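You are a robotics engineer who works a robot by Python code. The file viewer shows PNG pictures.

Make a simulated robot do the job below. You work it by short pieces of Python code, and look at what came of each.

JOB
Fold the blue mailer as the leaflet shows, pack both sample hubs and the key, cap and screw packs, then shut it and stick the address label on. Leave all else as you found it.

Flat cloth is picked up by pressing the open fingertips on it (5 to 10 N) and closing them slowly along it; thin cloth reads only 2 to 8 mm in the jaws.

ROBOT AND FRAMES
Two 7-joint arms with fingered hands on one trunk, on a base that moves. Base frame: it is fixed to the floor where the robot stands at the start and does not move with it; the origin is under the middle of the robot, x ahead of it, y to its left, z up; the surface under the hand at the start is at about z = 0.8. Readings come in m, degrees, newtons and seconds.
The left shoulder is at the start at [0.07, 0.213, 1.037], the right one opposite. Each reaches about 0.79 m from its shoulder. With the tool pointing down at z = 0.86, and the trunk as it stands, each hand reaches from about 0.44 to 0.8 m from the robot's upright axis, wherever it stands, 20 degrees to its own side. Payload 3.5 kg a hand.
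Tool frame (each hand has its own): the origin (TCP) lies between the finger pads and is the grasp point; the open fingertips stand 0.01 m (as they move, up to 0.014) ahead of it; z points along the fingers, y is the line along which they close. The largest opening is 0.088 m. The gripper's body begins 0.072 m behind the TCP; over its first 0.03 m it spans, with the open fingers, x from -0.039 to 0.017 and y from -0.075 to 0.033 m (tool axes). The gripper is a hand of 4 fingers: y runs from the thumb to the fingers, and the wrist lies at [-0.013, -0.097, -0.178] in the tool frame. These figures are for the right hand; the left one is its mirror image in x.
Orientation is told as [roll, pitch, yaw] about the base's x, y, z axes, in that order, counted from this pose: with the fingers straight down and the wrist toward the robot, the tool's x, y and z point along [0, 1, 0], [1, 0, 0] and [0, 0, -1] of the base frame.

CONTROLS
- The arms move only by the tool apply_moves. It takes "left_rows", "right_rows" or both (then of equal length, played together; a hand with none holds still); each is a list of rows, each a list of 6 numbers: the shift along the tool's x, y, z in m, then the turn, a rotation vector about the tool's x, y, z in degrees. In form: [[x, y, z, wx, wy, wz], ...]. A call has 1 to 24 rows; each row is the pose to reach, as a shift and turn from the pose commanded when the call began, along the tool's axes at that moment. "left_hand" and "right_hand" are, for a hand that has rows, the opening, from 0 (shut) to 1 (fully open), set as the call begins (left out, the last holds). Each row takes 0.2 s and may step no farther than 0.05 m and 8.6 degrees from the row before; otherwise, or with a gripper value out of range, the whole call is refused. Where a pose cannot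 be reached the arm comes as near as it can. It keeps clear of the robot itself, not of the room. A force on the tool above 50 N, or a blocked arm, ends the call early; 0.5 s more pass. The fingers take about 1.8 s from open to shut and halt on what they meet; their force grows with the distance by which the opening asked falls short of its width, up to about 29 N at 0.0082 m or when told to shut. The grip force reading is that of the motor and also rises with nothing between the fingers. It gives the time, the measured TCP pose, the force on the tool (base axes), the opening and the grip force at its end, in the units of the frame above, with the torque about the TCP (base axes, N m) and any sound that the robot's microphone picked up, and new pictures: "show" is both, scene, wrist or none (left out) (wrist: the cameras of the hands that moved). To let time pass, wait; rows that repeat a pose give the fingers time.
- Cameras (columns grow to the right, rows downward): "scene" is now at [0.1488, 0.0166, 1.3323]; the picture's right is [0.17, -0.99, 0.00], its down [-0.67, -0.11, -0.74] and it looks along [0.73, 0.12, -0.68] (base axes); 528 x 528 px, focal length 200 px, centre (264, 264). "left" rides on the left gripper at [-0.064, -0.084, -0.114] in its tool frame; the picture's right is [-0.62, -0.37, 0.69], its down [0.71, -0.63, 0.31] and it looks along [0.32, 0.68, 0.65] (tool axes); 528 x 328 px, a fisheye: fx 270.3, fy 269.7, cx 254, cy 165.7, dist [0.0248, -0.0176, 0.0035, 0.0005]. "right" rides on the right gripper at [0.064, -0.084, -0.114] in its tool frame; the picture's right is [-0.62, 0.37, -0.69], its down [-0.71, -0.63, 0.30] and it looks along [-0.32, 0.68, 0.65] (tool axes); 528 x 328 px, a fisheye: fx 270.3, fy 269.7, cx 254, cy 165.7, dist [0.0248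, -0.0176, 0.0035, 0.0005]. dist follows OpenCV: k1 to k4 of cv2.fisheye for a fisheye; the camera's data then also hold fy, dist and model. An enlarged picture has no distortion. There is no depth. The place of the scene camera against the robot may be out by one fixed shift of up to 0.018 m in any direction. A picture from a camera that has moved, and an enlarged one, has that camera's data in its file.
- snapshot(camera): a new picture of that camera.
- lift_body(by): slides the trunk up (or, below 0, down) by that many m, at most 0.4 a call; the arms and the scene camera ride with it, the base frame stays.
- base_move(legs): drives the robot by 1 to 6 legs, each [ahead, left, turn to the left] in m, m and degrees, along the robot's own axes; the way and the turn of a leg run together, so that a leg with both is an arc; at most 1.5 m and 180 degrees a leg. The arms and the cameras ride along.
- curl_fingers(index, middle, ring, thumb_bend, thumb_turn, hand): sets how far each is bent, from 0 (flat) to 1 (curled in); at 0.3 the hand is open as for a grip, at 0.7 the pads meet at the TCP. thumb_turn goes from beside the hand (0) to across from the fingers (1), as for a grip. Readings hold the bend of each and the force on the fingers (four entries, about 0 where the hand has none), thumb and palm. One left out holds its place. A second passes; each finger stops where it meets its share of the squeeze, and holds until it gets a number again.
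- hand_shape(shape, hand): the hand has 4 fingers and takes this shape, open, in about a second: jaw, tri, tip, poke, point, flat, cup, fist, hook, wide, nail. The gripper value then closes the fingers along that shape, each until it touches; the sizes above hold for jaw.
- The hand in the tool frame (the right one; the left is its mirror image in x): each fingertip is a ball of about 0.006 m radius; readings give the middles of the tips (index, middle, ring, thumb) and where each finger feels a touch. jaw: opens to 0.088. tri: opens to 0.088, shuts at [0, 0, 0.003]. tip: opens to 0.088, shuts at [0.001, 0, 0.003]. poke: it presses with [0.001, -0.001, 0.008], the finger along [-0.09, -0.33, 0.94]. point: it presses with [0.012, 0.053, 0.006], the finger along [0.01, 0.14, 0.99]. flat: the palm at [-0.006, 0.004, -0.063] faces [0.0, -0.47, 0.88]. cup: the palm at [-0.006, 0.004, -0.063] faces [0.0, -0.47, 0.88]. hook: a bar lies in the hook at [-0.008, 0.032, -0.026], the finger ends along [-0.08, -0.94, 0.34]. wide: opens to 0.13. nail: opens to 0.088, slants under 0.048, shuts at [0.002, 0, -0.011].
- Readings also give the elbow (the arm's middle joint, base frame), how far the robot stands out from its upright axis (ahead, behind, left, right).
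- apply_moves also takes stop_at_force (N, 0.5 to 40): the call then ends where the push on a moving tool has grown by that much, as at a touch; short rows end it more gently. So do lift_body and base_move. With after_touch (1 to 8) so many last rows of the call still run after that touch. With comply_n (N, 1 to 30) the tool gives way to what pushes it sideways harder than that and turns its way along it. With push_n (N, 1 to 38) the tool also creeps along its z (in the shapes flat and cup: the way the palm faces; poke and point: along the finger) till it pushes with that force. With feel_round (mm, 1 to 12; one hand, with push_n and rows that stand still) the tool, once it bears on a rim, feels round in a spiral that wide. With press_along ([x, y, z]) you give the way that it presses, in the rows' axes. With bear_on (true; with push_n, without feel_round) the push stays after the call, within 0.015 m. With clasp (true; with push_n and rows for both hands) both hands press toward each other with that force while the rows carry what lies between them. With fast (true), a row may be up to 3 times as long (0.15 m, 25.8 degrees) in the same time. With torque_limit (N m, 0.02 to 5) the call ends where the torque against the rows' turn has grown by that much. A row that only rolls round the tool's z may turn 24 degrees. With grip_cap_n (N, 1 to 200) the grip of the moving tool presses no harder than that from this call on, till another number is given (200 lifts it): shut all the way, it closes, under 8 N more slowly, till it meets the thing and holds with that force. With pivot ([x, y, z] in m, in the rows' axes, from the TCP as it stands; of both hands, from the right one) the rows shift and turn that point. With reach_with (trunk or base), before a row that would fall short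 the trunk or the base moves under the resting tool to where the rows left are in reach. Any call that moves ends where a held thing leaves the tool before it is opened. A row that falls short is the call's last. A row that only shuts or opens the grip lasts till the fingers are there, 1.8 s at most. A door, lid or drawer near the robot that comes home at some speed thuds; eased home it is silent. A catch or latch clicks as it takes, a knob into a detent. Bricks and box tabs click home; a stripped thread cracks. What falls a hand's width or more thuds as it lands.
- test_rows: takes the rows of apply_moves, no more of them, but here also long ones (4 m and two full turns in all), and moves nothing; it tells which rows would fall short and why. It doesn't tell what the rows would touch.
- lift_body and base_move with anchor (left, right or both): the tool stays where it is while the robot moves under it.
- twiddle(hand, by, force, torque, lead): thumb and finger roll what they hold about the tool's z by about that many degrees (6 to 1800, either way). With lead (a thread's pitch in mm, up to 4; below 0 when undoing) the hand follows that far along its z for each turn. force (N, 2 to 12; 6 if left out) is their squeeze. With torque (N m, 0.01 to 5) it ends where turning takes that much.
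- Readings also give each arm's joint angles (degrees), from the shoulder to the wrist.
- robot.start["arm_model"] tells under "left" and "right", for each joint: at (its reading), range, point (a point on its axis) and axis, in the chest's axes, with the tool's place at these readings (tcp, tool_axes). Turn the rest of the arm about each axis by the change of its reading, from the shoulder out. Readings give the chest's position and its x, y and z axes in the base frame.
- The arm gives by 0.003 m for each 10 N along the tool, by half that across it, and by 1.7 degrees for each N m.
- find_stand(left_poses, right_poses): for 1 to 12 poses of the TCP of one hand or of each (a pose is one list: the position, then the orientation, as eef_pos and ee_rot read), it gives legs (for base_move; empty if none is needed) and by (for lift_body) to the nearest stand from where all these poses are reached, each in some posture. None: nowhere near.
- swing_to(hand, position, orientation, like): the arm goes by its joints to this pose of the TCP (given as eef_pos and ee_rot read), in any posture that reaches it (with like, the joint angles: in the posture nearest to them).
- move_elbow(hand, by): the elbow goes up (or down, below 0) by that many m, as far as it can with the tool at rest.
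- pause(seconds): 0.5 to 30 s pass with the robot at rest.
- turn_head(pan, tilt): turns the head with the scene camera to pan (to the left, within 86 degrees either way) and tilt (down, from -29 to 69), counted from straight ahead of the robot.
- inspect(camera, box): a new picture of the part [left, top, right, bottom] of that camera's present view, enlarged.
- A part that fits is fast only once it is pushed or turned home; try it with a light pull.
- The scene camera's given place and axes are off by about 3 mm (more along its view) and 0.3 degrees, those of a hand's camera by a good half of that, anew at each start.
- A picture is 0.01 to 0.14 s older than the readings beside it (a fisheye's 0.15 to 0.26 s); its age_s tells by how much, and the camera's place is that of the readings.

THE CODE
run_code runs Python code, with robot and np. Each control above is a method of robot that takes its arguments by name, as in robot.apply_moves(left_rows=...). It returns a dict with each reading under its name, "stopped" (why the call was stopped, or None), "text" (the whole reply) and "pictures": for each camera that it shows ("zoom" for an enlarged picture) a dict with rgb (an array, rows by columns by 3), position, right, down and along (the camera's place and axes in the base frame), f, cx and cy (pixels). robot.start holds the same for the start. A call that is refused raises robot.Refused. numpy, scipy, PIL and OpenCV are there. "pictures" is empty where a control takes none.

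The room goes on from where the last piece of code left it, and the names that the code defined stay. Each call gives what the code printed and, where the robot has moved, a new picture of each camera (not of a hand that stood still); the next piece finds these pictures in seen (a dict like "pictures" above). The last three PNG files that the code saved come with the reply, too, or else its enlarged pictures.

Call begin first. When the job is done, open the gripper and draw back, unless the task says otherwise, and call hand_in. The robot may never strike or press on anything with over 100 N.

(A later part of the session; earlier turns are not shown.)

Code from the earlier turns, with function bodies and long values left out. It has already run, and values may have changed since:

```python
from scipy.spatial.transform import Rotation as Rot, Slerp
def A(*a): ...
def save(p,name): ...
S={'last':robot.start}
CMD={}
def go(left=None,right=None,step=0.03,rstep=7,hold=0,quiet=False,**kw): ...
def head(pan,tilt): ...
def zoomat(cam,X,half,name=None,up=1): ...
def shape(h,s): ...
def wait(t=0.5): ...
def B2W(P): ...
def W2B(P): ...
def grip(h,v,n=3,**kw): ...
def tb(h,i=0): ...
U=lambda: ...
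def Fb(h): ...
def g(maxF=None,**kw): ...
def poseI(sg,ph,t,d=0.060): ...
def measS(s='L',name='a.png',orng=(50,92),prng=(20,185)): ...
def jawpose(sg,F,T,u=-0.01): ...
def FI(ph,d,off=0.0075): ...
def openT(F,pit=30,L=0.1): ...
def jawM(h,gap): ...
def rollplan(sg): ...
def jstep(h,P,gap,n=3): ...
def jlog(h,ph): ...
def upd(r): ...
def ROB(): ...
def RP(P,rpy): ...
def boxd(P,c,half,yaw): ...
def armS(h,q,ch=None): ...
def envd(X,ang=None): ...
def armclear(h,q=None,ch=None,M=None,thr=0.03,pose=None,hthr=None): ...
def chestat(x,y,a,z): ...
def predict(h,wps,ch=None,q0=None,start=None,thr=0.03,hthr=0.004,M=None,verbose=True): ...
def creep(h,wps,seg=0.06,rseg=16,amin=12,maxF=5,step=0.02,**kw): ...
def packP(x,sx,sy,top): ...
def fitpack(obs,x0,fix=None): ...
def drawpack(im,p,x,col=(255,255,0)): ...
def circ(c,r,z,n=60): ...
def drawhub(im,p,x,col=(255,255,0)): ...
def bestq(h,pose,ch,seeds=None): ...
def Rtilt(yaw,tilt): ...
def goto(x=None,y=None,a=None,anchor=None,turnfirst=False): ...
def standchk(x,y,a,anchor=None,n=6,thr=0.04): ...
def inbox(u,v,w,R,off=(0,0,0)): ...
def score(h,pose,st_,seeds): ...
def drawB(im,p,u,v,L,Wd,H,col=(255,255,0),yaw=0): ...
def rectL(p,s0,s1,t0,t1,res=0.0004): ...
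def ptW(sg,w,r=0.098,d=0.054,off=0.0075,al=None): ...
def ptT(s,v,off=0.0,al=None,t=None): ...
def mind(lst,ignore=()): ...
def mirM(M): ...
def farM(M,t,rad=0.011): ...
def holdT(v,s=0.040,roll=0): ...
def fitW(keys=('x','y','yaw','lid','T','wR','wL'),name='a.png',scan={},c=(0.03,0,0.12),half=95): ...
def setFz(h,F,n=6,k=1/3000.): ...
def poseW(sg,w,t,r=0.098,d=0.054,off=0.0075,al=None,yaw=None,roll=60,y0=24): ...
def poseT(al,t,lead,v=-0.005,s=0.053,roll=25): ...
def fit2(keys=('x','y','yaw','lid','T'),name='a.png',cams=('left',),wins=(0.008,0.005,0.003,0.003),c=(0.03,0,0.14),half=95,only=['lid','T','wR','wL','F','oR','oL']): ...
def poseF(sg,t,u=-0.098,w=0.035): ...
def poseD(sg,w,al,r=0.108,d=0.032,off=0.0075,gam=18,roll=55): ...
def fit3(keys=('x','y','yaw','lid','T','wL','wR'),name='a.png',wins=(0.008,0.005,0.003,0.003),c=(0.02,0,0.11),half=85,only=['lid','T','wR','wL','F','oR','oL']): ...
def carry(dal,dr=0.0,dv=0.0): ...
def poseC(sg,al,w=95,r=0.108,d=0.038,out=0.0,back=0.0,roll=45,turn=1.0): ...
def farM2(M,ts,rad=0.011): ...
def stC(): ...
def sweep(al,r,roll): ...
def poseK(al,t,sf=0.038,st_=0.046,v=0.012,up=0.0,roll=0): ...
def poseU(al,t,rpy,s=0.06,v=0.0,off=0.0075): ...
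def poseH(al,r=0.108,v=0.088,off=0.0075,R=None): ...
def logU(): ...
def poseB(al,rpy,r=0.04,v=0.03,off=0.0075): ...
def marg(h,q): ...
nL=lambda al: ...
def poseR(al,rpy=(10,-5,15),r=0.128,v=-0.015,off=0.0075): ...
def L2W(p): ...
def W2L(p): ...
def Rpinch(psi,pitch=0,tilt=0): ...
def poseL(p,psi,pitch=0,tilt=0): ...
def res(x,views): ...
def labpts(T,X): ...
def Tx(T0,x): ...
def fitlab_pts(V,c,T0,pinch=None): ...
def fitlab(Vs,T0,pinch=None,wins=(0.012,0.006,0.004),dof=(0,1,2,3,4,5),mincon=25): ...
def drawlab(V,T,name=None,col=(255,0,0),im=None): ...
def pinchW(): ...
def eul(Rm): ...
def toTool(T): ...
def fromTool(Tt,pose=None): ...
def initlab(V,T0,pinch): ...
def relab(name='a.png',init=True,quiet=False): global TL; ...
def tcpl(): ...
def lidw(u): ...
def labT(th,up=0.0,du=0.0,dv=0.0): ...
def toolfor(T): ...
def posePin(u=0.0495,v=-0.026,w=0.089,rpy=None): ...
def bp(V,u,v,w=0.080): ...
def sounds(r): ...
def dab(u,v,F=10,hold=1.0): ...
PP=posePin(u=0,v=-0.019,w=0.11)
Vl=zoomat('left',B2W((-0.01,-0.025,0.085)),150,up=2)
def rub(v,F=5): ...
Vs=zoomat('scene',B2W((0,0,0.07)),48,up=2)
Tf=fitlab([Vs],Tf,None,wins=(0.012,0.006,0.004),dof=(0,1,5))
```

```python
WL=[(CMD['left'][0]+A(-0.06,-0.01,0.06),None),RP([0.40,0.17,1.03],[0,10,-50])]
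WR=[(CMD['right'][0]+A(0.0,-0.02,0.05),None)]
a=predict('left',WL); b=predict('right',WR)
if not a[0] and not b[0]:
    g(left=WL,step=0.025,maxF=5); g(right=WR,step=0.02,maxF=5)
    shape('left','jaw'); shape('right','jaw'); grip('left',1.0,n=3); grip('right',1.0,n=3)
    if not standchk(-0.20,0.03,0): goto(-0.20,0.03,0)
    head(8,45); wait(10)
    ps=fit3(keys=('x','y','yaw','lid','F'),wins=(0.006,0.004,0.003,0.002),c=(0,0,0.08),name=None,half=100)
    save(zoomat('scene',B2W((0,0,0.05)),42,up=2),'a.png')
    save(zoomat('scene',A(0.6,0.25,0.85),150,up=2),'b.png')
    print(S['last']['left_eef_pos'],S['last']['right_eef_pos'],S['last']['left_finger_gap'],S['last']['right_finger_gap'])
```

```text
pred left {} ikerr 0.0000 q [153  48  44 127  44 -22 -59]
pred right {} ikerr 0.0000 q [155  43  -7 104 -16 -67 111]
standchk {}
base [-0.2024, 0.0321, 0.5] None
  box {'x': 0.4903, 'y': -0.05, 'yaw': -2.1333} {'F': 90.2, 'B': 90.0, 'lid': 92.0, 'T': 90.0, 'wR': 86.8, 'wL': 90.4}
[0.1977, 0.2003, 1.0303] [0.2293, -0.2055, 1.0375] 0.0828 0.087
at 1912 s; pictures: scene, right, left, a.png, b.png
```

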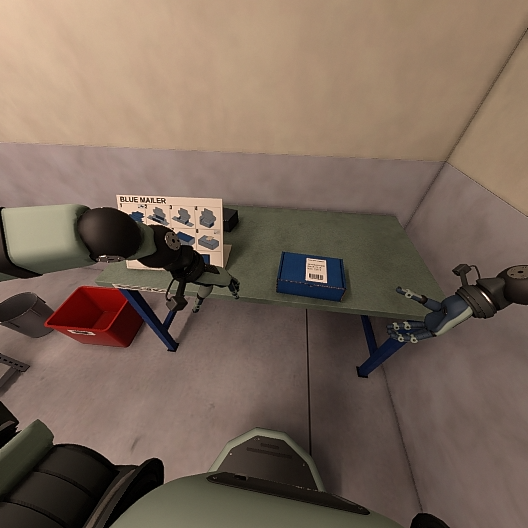

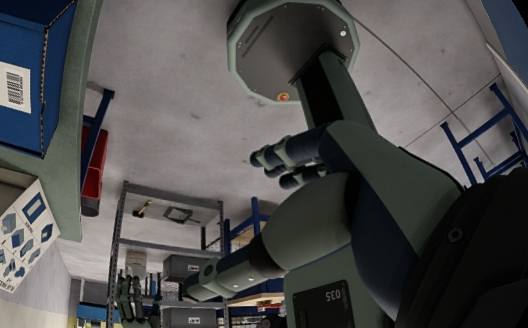

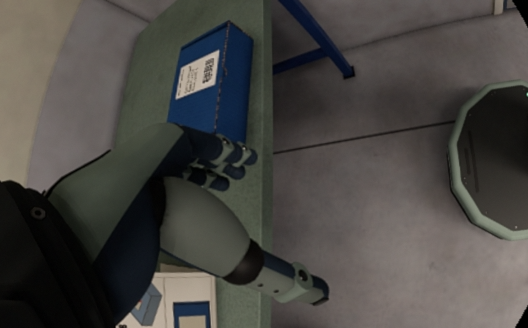

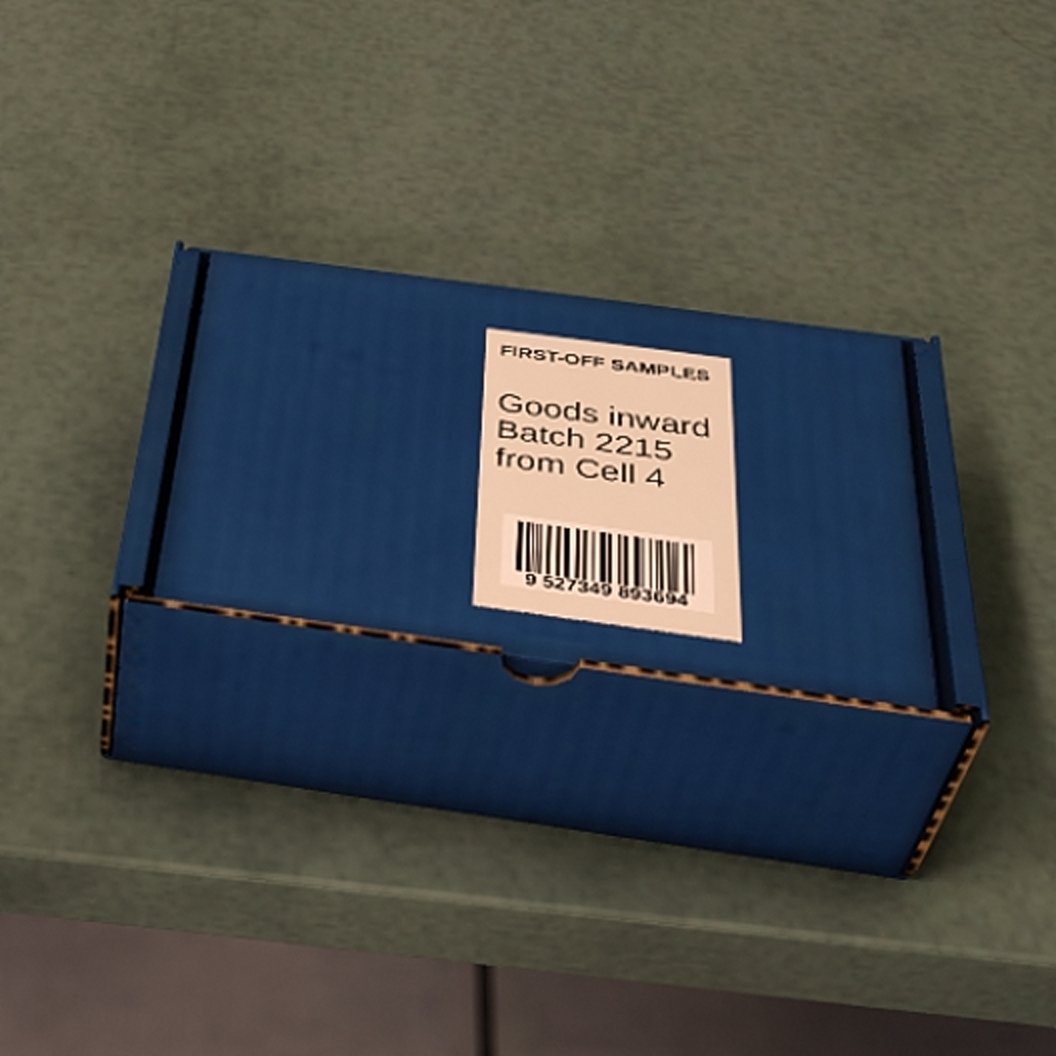

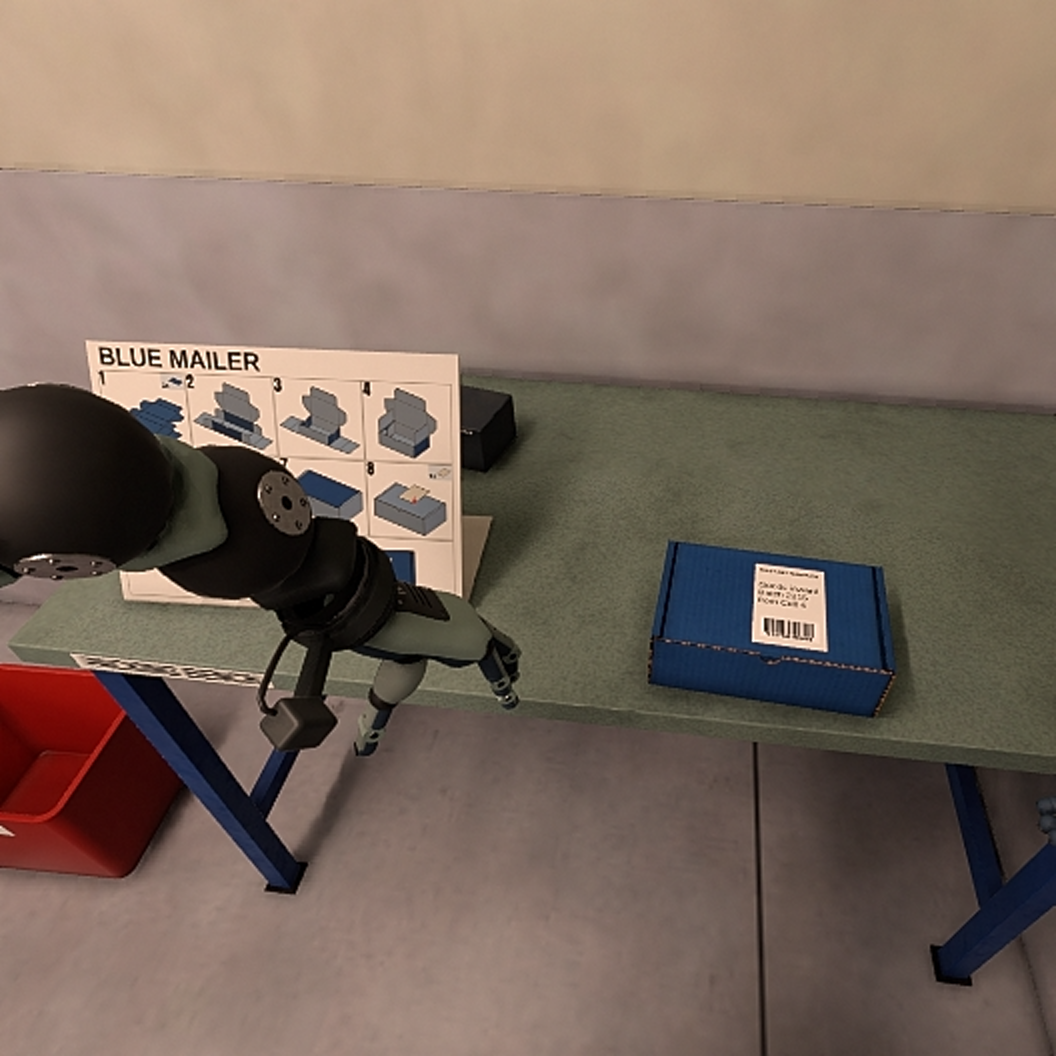

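Request:
hand_in()

```text
Handed in.
```

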